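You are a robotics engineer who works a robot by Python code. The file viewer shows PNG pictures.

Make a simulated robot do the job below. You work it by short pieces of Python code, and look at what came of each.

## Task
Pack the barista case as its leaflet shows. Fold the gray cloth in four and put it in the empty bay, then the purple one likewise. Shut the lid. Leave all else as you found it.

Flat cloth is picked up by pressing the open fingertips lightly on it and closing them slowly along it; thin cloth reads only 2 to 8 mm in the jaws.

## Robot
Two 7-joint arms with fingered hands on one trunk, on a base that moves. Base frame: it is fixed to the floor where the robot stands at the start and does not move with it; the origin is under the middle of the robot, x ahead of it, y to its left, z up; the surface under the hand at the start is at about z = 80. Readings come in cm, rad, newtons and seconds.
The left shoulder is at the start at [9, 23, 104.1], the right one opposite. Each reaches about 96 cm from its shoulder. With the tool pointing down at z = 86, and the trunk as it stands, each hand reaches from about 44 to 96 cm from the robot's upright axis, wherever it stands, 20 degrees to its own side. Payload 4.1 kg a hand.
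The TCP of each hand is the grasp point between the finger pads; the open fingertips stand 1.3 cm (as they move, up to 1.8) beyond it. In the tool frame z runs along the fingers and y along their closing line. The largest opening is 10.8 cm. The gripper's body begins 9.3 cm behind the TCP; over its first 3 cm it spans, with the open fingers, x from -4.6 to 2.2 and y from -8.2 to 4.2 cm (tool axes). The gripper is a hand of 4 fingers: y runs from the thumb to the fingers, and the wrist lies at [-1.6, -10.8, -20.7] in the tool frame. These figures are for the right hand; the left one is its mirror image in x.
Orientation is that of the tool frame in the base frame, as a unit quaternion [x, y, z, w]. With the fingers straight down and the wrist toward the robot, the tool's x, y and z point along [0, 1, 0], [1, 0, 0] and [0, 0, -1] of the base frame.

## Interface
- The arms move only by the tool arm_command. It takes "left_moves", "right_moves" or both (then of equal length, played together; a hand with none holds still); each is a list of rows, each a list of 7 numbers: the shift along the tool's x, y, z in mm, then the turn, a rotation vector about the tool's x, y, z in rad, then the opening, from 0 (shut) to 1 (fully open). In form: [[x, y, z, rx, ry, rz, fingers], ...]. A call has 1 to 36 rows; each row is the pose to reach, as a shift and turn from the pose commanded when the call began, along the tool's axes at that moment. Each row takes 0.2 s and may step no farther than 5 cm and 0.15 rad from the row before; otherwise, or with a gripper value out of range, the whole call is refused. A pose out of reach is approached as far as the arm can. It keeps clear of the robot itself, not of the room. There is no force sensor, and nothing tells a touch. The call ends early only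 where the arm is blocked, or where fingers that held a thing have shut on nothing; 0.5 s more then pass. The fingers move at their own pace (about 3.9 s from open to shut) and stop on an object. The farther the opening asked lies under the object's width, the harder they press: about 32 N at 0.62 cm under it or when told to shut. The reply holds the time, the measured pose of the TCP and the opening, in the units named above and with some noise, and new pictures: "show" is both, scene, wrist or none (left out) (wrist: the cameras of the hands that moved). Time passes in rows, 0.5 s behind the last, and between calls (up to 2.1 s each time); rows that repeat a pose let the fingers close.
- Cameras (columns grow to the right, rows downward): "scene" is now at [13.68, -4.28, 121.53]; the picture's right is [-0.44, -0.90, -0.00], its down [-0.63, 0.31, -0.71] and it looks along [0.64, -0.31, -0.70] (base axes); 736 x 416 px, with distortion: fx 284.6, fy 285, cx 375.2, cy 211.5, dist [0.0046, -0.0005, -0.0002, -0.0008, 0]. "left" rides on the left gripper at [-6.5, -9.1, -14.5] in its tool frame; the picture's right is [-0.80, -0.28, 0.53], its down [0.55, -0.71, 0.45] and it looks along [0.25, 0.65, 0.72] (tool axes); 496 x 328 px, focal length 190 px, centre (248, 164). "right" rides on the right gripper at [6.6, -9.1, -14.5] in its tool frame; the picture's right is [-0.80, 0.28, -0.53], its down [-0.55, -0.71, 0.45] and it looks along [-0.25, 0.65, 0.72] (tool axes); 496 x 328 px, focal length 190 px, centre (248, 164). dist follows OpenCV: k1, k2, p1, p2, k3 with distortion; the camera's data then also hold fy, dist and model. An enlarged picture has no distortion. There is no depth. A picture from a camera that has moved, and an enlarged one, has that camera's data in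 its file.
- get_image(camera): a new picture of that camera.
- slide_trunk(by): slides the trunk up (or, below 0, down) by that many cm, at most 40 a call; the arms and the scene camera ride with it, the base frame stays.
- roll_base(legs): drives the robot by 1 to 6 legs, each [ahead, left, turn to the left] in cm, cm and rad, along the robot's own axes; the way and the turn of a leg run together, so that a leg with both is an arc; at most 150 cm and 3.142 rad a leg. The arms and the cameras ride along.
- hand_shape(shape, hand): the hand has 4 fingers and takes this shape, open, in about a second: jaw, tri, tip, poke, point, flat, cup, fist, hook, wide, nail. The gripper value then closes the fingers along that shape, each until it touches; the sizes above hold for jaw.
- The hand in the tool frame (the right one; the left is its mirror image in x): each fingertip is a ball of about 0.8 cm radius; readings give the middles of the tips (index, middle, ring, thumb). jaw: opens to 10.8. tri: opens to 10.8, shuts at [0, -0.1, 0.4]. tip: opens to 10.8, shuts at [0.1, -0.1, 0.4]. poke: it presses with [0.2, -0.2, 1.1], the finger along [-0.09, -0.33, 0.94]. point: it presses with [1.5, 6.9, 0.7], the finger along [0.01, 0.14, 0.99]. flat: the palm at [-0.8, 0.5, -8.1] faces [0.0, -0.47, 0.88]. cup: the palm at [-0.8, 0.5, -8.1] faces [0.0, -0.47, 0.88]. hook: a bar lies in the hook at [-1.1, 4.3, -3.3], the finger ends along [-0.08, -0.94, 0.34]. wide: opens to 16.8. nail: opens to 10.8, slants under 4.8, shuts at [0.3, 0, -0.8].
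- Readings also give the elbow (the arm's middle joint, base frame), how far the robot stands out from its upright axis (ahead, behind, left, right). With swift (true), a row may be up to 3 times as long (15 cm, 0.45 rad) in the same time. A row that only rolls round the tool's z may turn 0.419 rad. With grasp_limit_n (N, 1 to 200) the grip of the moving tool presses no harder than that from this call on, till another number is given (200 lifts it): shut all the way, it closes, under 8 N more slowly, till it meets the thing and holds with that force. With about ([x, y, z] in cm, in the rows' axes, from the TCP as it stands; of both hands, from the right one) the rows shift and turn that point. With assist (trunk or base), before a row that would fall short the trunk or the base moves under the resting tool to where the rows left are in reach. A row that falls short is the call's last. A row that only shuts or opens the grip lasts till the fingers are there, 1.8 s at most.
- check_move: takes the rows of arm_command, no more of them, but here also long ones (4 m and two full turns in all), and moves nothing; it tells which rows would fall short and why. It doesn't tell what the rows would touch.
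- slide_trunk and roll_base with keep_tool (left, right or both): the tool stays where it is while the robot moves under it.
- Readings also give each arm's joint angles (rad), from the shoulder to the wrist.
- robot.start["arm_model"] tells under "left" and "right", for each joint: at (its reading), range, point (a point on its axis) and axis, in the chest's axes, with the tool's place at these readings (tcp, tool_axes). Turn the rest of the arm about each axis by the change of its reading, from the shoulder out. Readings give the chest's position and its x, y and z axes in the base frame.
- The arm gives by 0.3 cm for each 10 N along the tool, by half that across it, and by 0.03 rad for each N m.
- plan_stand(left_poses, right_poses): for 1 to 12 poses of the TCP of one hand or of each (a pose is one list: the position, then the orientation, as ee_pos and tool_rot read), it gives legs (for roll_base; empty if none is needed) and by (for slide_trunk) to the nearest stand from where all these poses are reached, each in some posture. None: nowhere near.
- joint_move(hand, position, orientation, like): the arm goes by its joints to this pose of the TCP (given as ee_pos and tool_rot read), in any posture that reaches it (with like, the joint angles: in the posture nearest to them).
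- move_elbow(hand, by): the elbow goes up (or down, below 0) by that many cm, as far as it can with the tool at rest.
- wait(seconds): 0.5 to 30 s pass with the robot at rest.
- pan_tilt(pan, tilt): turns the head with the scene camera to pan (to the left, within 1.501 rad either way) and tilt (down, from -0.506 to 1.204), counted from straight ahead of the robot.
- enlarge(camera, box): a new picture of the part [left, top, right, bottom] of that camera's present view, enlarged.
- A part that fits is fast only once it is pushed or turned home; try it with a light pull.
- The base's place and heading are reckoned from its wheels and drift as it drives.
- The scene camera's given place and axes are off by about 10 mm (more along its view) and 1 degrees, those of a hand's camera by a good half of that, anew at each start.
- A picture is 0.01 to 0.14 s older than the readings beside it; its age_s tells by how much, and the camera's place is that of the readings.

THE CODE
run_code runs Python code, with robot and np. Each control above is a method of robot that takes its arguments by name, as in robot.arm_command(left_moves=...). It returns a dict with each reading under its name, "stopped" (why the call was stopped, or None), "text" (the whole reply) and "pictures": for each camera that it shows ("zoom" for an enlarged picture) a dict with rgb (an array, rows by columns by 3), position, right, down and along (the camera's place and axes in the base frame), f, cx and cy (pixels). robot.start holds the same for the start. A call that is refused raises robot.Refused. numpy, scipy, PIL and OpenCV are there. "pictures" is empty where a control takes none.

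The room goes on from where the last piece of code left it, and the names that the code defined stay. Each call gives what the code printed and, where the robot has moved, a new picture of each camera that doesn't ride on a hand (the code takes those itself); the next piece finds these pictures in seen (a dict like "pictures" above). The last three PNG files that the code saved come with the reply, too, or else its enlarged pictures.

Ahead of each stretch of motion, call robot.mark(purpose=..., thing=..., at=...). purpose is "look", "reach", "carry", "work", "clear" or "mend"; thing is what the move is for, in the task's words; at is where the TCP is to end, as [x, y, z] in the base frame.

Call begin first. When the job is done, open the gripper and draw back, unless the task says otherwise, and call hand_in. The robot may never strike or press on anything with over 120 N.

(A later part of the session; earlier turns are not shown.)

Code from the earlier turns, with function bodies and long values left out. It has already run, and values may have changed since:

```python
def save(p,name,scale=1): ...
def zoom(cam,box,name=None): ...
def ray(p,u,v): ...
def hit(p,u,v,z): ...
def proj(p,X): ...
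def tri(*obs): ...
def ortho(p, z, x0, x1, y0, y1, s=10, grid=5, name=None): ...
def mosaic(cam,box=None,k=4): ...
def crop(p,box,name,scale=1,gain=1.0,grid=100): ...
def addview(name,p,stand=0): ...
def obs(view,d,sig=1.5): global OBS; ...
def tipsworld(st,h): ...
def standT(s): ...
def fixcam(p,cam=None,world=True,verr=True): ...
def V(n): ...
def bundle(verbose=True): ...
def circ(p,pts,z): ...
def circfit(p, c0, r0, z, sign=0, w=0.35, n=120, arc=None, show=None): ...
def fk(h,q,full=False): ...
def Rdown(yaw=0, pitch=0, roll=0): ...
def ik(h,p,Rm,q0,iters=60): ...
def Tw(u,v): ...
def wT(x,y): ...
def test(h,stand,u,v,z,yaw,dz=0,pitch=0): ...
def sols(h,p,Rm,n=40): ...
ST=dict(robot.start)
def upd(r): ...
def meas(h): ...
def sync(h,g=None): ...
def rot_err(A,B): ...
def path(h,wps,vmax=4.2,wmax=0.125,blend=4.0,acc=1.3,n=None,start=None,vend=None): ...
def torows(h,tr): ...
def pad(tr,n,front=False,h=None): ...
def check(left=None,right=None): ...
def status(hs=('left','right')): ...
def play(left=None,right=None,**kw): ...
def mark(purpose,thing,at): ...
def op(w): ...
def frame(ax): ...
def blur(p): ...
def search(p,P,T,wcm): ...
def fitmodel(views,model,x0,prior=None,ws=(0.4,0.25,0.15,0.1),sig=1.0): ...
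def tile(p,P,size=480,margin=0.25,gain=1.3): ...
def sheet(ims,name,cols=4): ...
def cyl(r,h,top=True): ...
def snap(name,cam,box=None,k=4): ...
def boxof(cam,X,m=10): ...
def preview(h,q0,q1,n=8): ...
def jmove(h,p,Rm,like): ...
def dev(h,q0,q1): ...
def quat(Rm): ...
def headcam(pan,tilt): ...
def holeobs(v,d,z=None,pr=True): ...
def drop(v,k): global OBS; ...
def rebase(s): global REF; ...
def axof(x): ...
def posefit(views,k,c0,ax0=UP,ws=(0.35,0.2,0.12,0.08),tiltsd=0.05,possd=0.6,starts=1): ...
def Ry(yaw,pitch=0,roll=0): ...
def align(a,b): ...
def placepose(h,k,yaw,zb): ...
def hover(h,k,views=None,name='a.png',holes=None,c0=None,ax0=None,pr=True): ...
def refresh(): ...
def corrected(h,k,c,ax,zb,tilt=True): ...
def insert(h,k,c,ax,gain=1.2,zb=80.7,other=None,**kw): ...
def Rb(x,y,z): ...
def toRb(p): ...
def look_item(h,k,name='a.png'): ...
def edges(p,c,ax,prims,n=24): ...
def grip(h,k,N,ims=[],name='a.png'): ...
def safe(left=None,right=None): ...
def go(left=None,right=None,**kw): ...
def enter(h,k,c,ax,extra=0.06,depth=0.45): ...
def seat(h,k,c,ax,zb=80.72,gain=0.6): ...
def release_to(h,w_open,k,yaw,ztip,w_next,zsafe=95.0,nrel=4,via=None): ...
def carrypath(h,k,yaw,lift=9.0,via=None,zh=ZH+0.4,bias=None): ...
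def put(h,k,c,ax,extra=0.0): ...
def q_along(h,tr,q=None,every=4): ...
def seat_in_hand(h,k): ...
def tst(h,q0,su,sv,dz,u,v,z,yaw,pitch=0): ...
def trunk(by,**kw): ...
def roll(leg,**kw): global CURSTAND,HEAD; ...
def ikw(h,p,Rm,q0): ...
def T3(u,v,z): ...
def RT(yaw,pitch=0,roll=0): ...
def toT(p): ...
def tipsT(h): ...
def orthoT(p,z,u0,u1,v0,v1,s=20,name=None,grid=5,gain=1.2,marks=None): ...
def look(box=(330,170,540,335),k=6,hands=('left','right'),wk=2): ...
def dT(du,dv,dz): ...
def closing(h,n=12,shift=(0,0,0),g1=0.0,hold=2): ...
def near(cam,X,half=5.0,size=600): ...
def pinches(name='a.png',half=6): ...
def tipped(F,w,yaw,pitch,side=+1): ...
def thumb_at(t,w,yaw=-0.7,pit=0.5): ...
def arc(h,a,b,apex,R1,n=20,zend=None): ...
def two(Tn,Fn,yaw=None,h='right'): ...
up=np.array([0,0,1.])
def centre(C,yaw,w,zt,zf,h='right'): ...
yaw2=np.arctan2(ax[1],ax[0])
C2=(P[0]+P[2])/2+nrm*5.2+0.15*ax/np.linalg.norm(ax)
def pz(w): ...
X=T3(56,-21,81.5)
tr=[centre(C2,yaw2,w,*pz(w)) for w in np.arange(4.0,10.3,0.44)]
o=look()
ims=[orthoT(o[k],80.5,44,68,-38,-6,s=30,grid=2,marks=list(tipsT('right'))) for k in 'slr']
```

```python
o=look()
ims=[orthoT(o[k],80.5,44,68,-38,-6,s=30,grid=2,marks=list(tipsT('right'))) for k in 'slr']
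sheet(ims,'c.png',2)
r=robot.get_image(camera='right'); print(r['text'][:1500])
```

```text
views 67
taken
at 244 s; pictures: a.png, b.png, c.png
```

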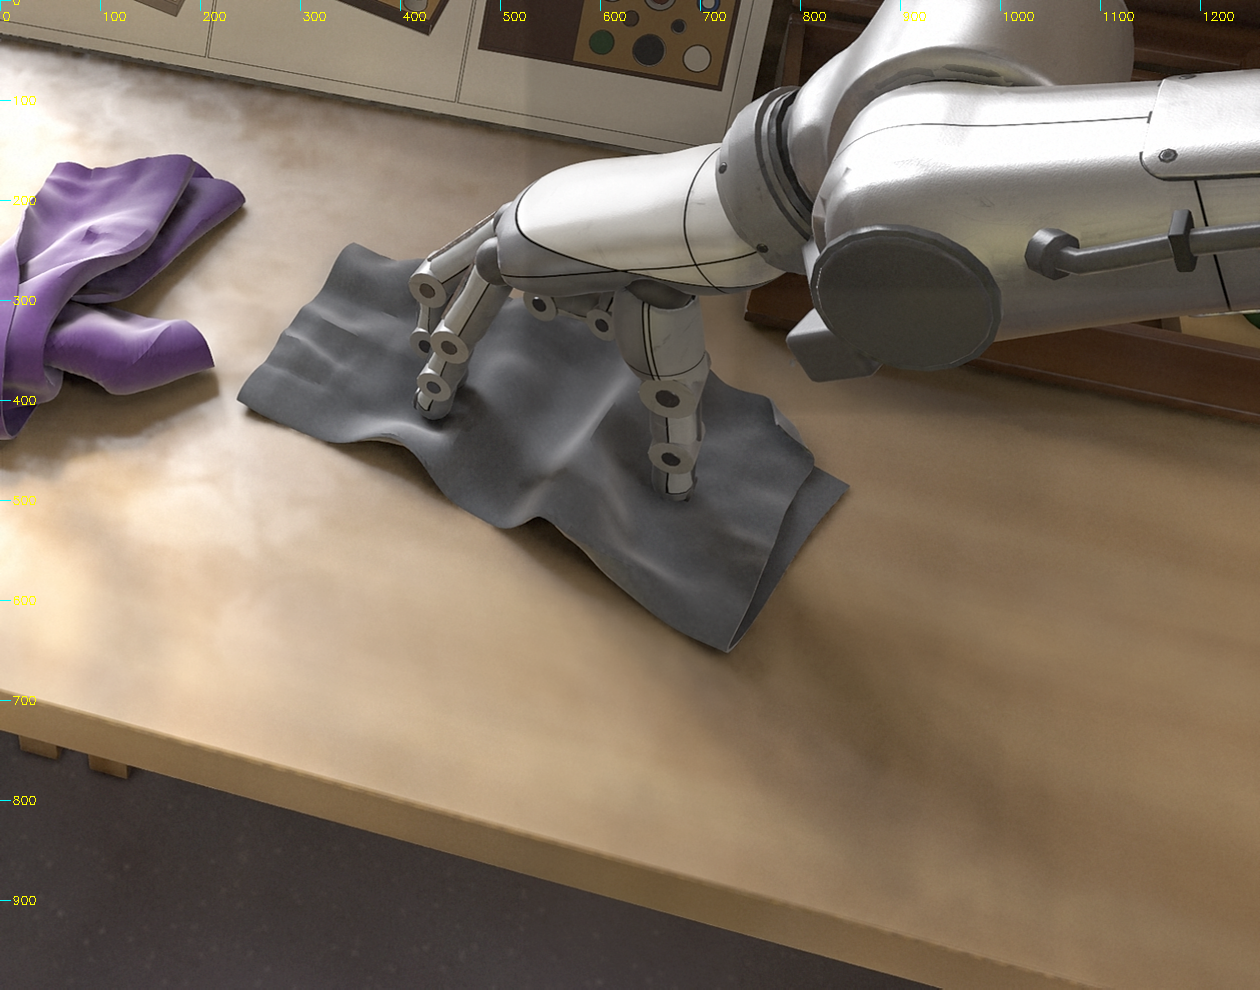

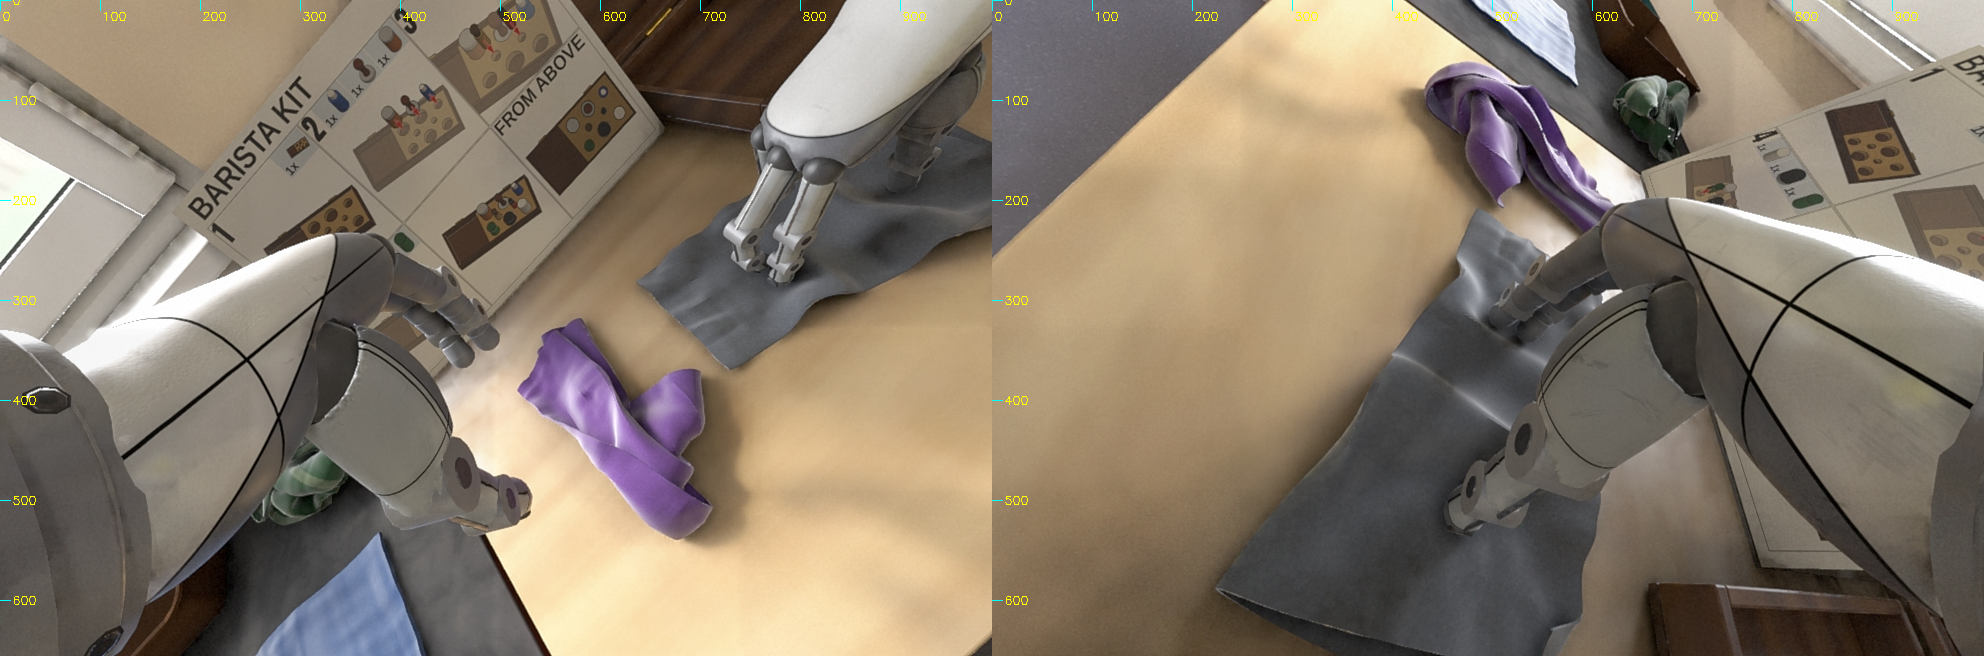

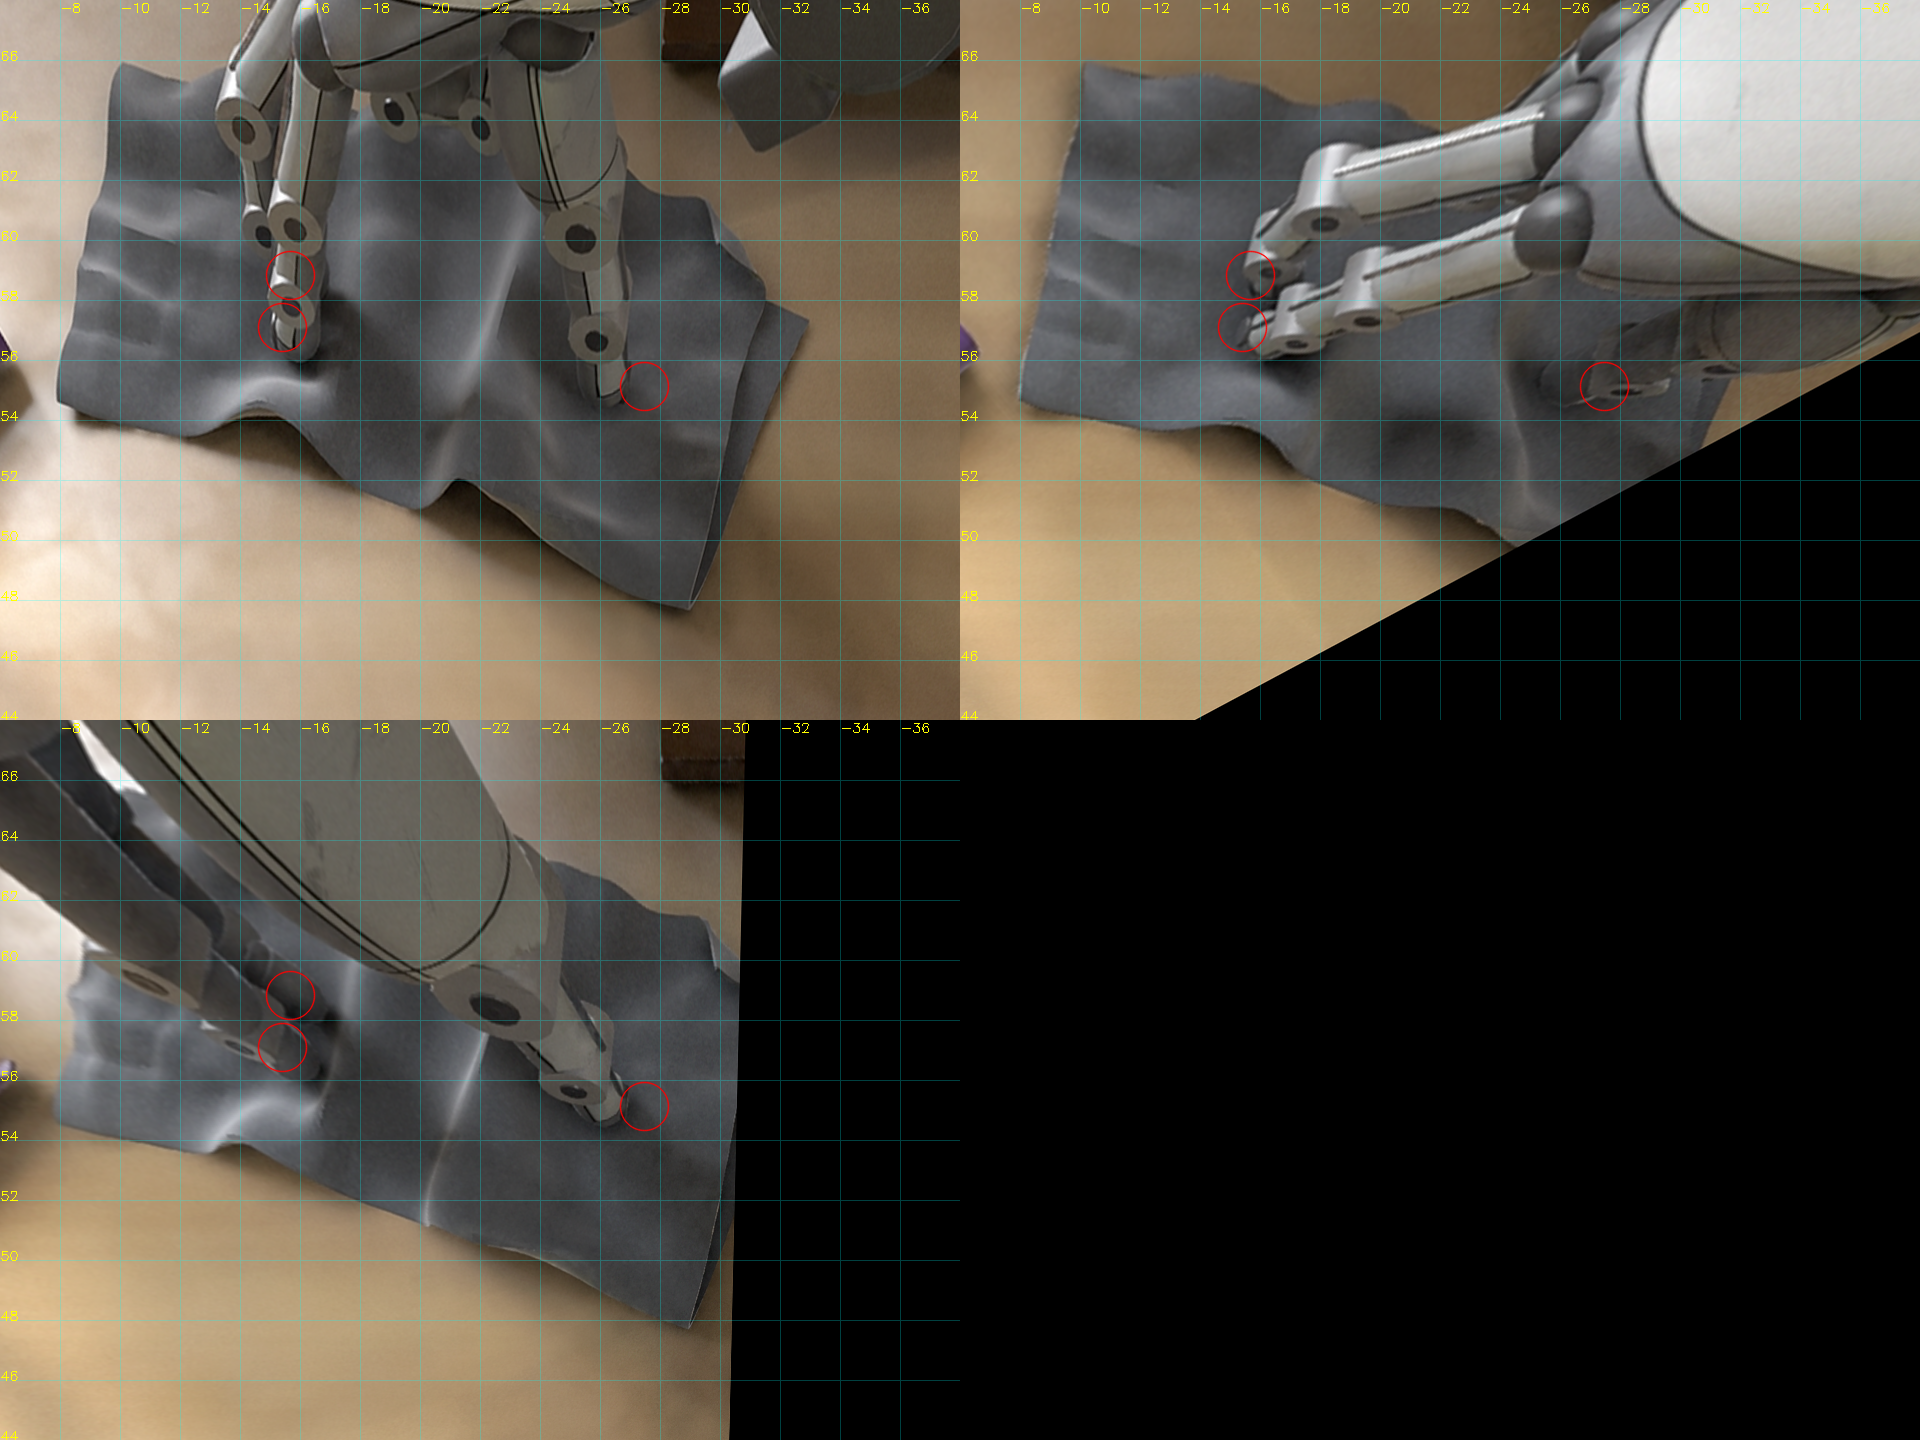

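```python
a=centre(C2,yaw2,10.8,80.95,80.88); a=(a[0],a[1],1.0)
tr=[a]*5
C3=C2+0.9*np.array([np.cos(yaw2),np.sin(yaw2),0])
b=centre(C3,yaw2,4.6,81.0,80.9)
tr+=[(a[0]+up*0.5,a[1],1.0),(a[0]+up*1.4,a[1],1.0)]
tr+=path('right',[(b[0]+up*2.2,b[1],b[2])],start=tr[-1],n=12)
try: go(right=tr)
except RuntimeError as ex: print(ex)
print(tipsT('right'),ST['right_fingertips'])
o=look()
ims=[orthoT(o[k],80.4,44,68,-38,-6,s=30,grid=2,marks=list(tipsT('right'))) for k in 'slr']
sheet(ims,'c.png',2)
```

```text
right [ 53.33 -27.61  83.43] dp [ 0.02 -0.05  0.  ] dr [ 0.0031 -0.0012 -0.0047] w 4.62 q [ 1.61  0.65 -1.76  1.7   1.59 -0.44  0.09] elb [29.8, -62.4, 118.8]
[[ 56.5  -17.19  83.08]
 [ 58.14 -17.77  83.06]
 [ 55.86 -23.49  83.09]] [[0.9, 3.11, 0.38], [-0.84, 3.02, 0.4], [-2.69, -0.8, -6.01], [-0.29, -3.11, 0.31]]
views 68
at 250 s; pictures: scene, a.png, b.png, c.png
```

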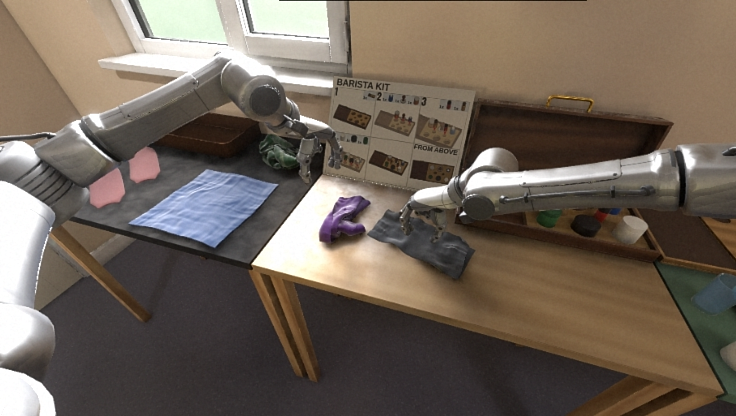

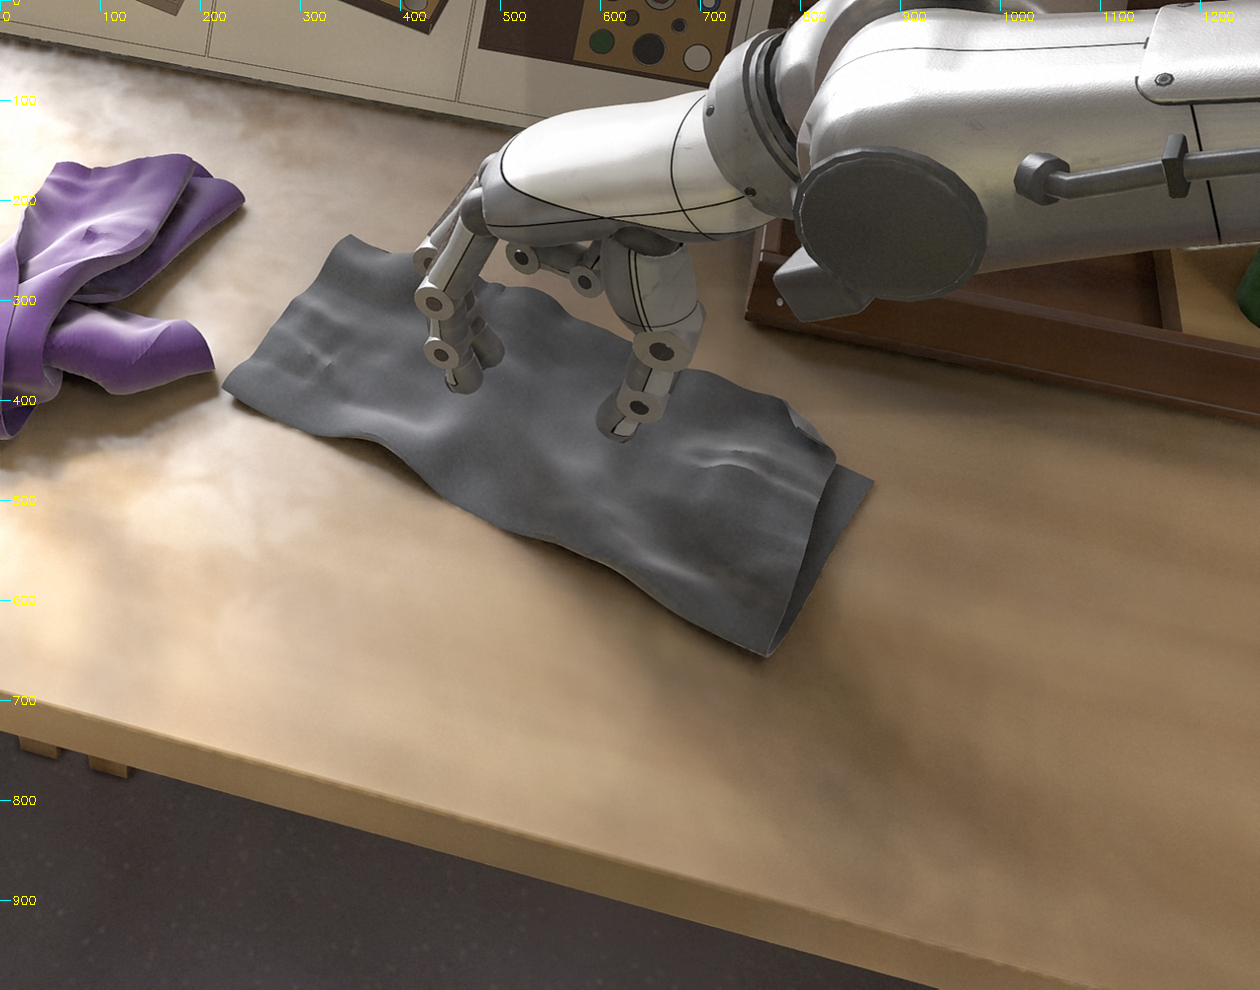

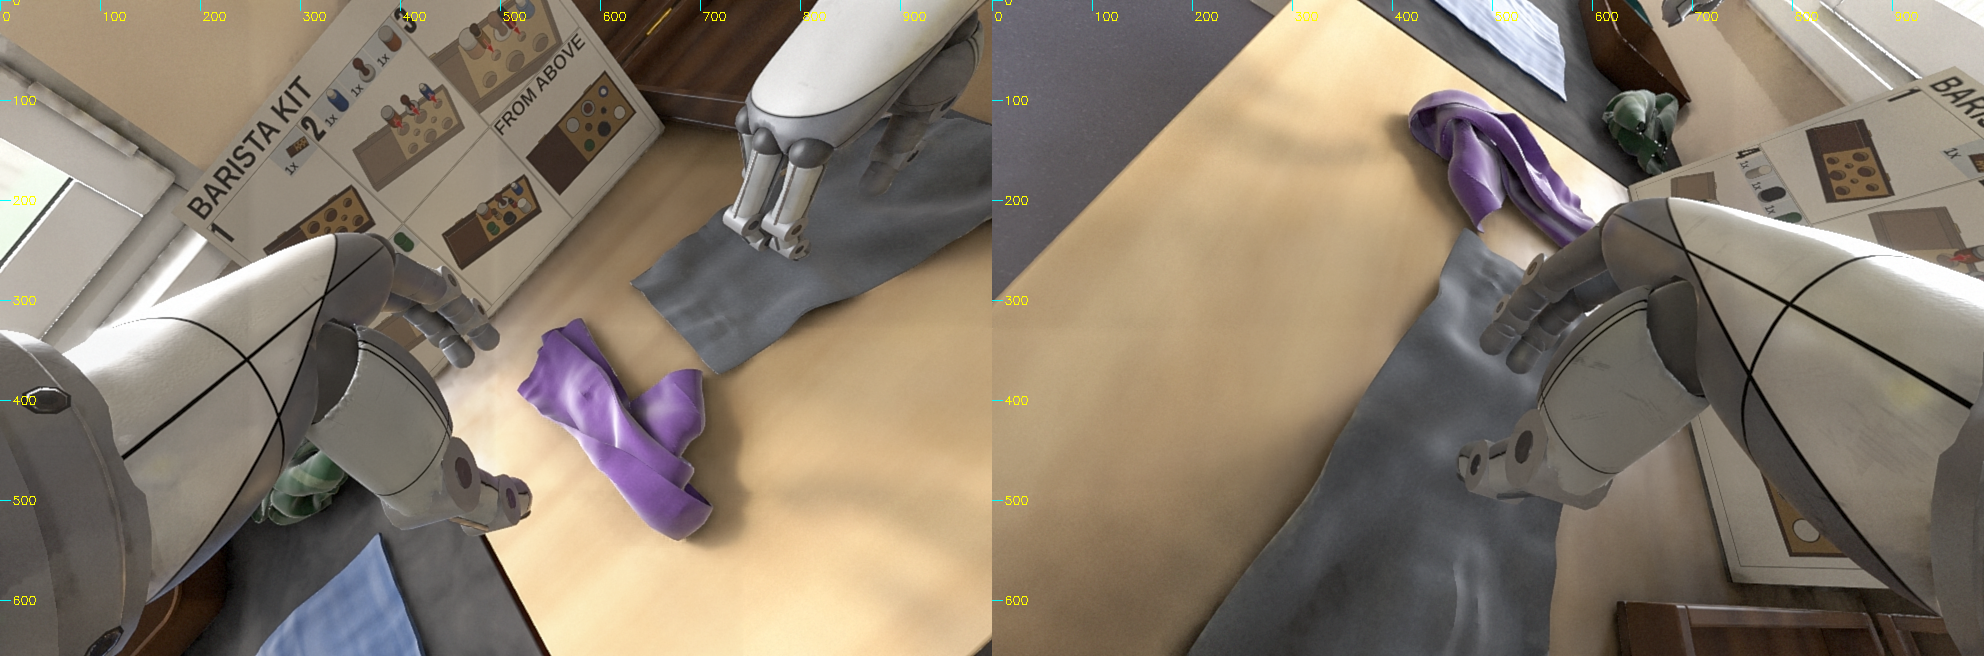

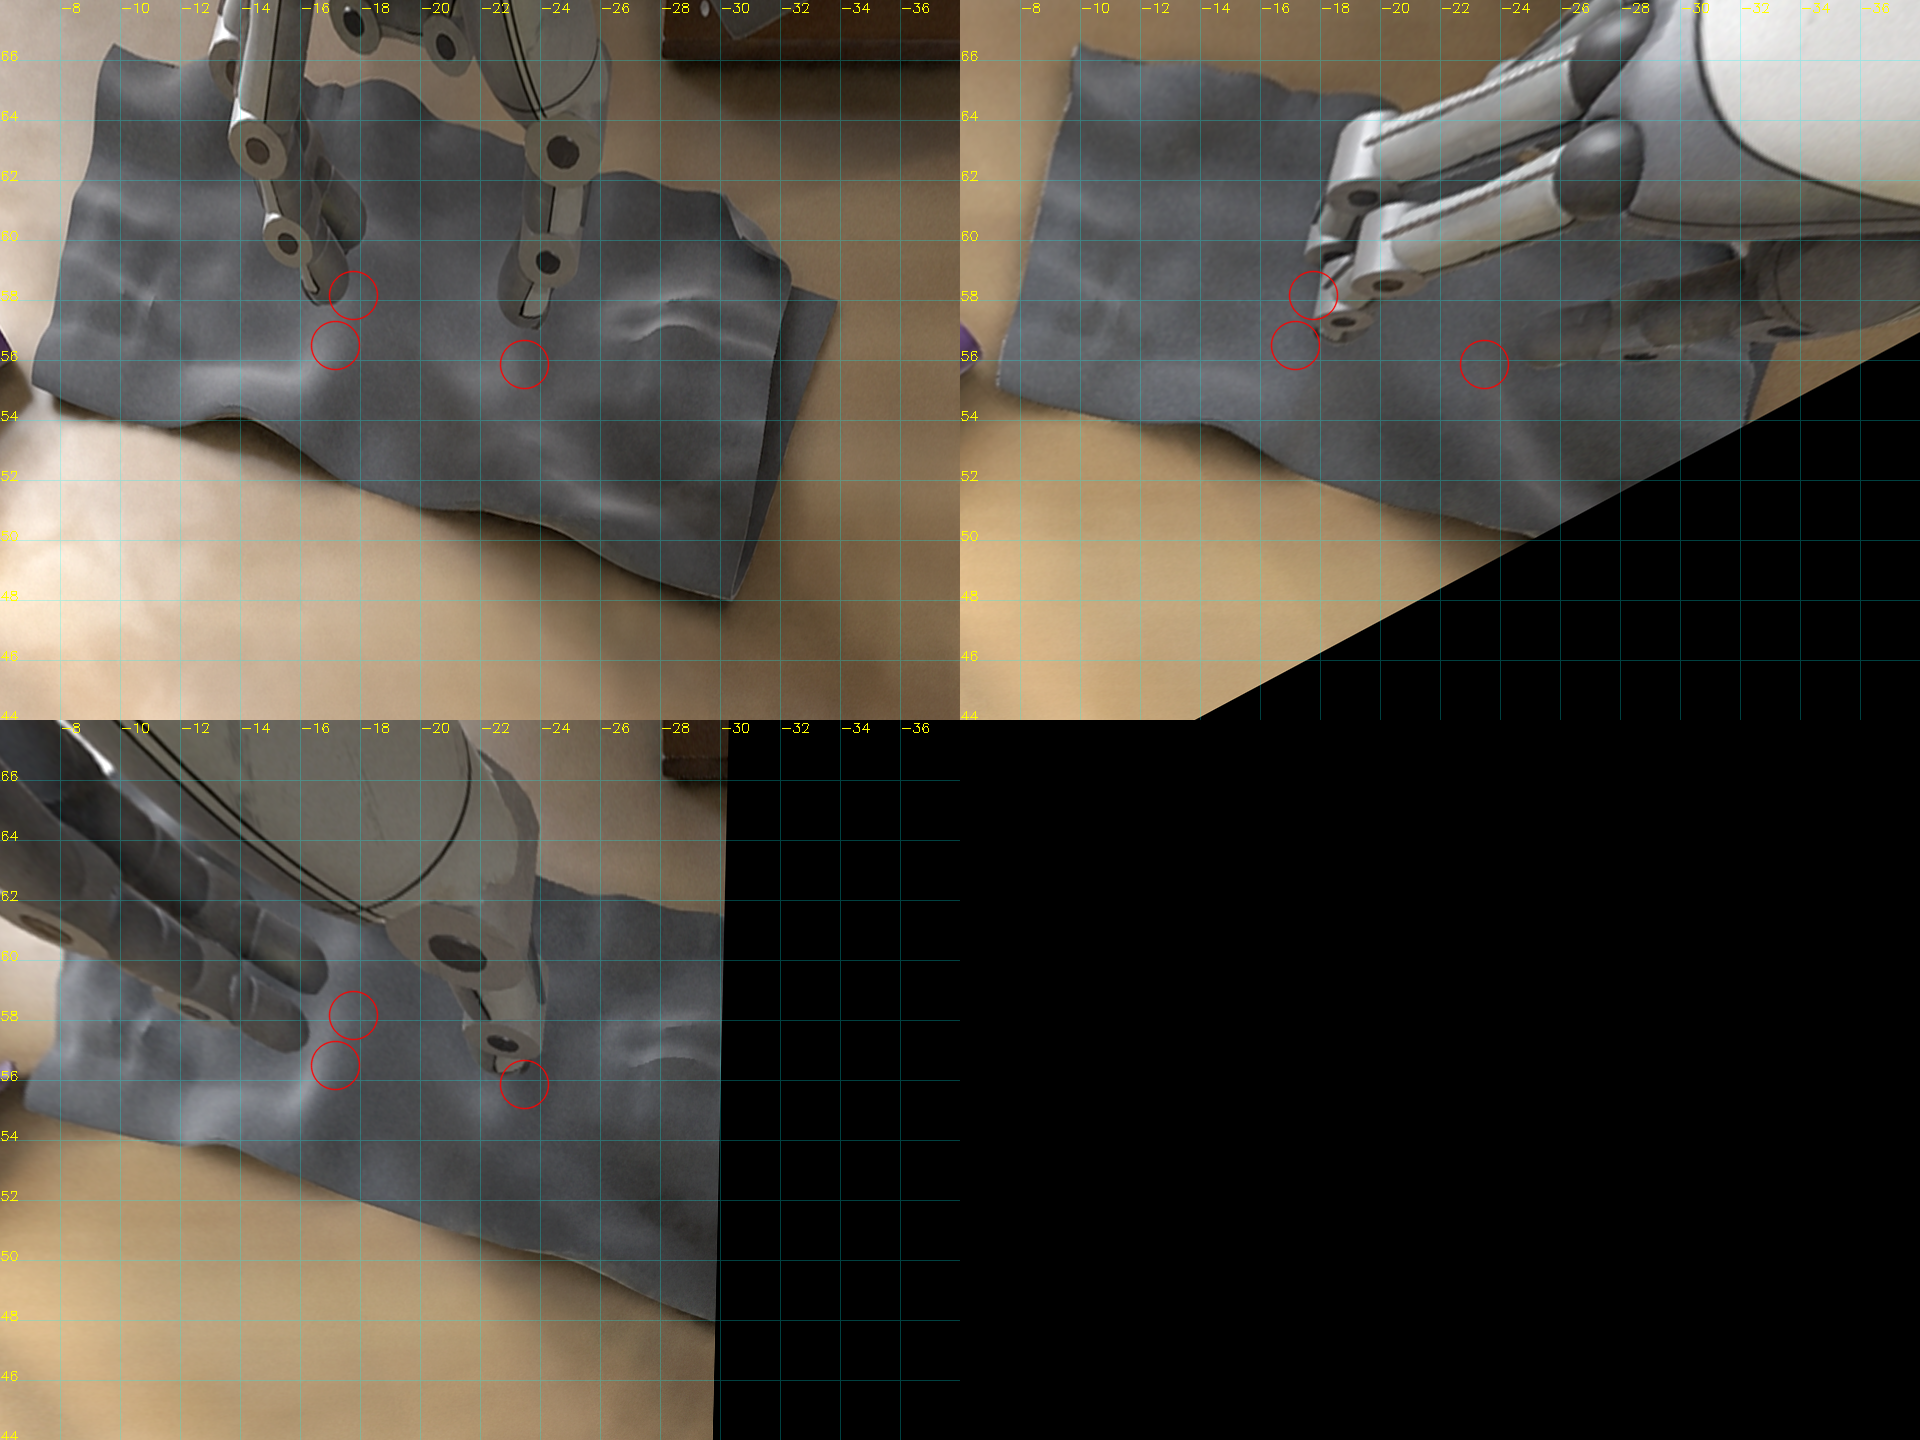

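```python
C3=np.array([57.3,-20.2,0])
def pz2(w): return (80.93+0.15*(4.6-w)/3.4, 80.85+0.15*(4.6-w)/3.4)
b=centre(C3,yaw2,4.6,*pz2(4.6))
tr=path('right',[(b[0]+up*0.8,b[1],b[2]),(b[0],b[1],b[2])],vmax=0.7,blend=0.4)
tr+=[tr[-1]]
for w in np.arange(4.25,1.1,-0.35): tr.append(centre(C3,yaw2,w,*pz2(w)))
e=tr[-1]
tr+=[(e[0]+up*0.05,e[1],op(0.7)),(e[0]+up*0.1,e[1],op(0.3)),(e[0]+up*0.15,e[1],0),(e[0]+up*0.2,e[1],0)]
mark('work','gray cloth',tr[-1][0])
try: go(right=tr)
except RuntimeError as ex: print(ex)
print(tipsT('right'),ST['right_fingertips'])
o=look()
```

```text
right [ 54.16 -27.51  81.5 ] dp [-0.02 -0.02 -0.02] dr [-0.0006  0.0004 -0.0047] w 0.79 q [ 1.58  0.62 -1.77  1.64  1.61 -0.43  0.04] elb [30.2, -61.6, 117.3]
[[ 56.81 -18.76  81.15]
 [ 58.53 -19.4   81.25]
 [ 56.99 -20.55  81.35]] [[0.87, 1.26, 0.36], [-0.96, 1.14, 0.26], [-2.7, -0.29, -7.08], [0.19, -0.4, 0.15]]
views 69
at 255 s; pictures: scene, a.png, b.png
```

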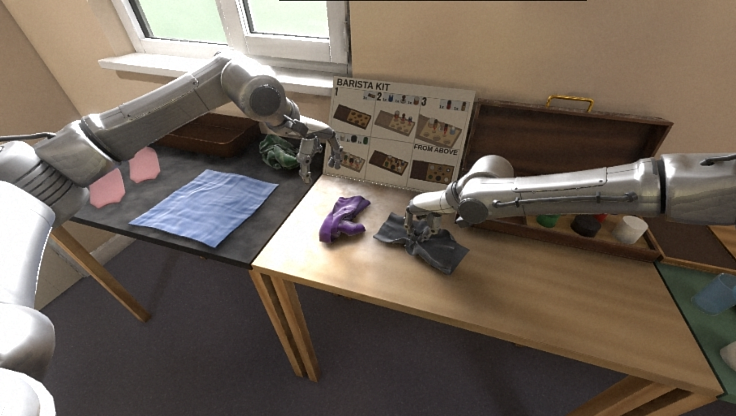

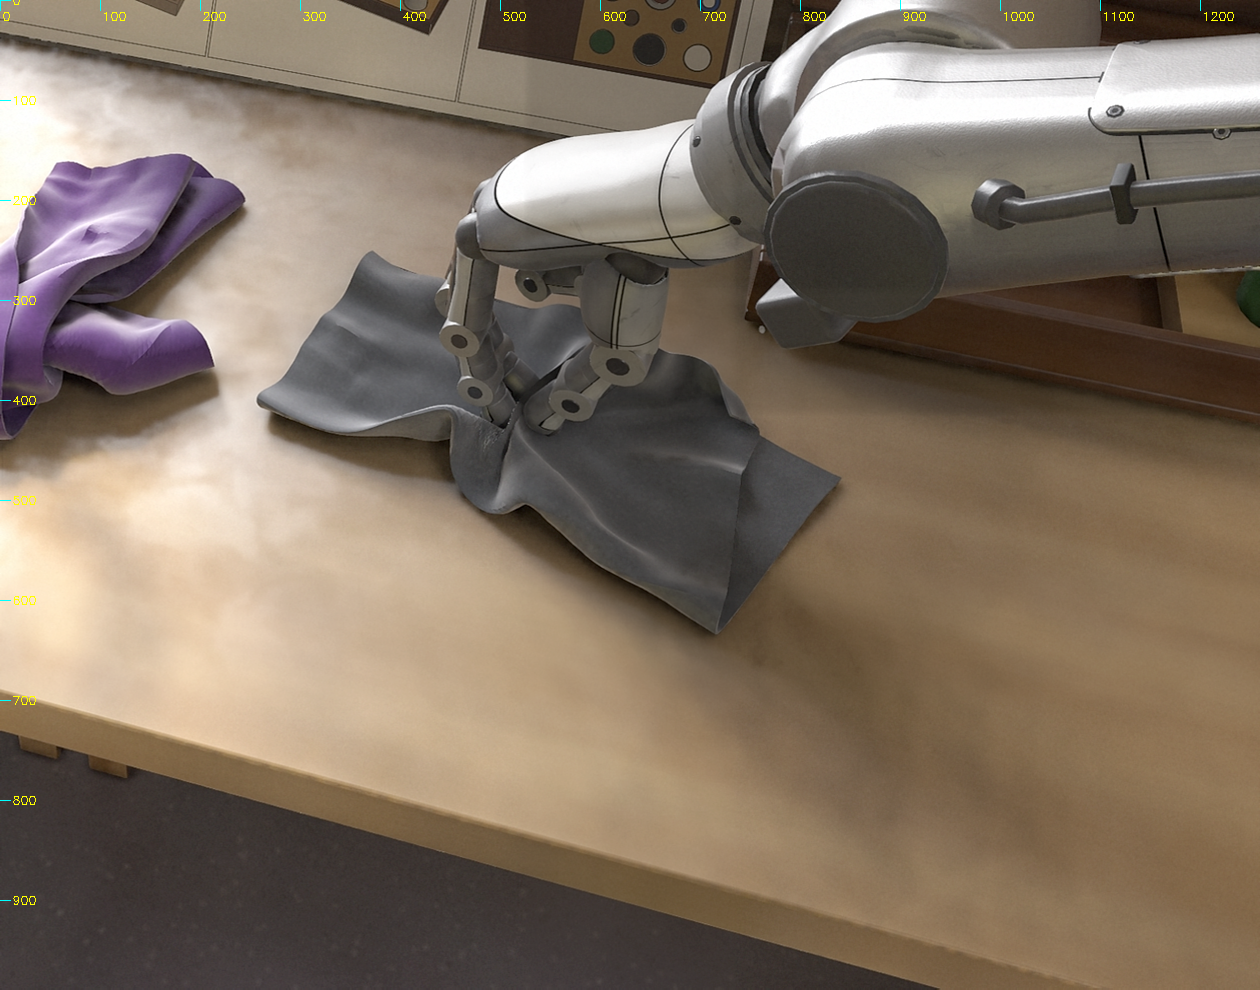

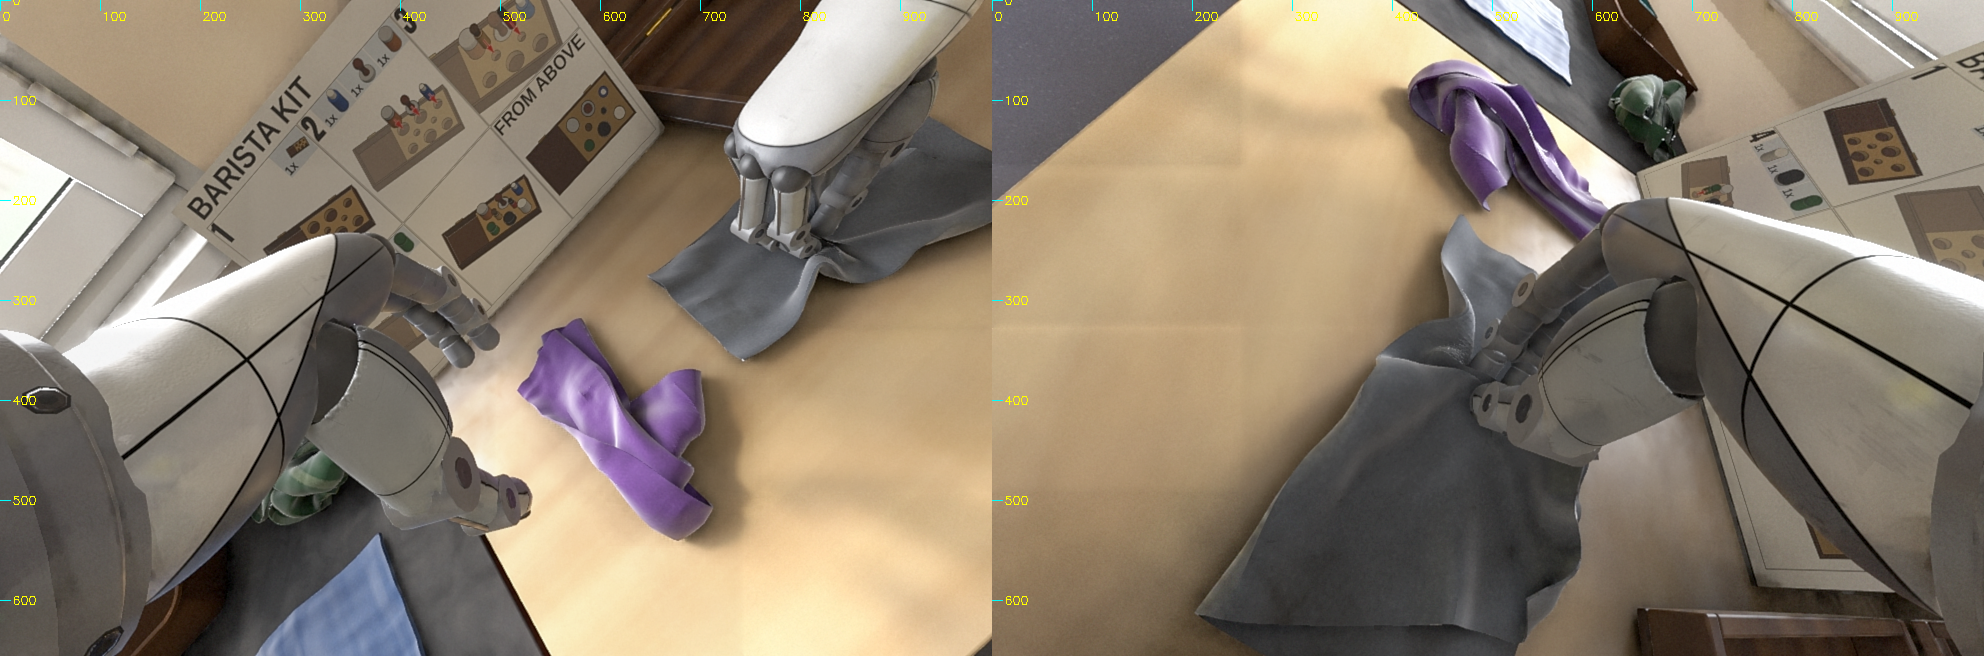

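```python
X=T3(57,-20,81.5)
sheet([near('scene',X,7,size=900),near('left',X,8,size=900),near('right',X,7,size=900)],'a.png',2)
ims=[orthoT(o[k],80.4,44,68,-38,-6,s=30,grid=2,marks=list(tipsT('right'))) for k in 'slr']
sheet(ims,'c.png',2)
```

```text
at 255 s; pictures: a.png, c.png
```

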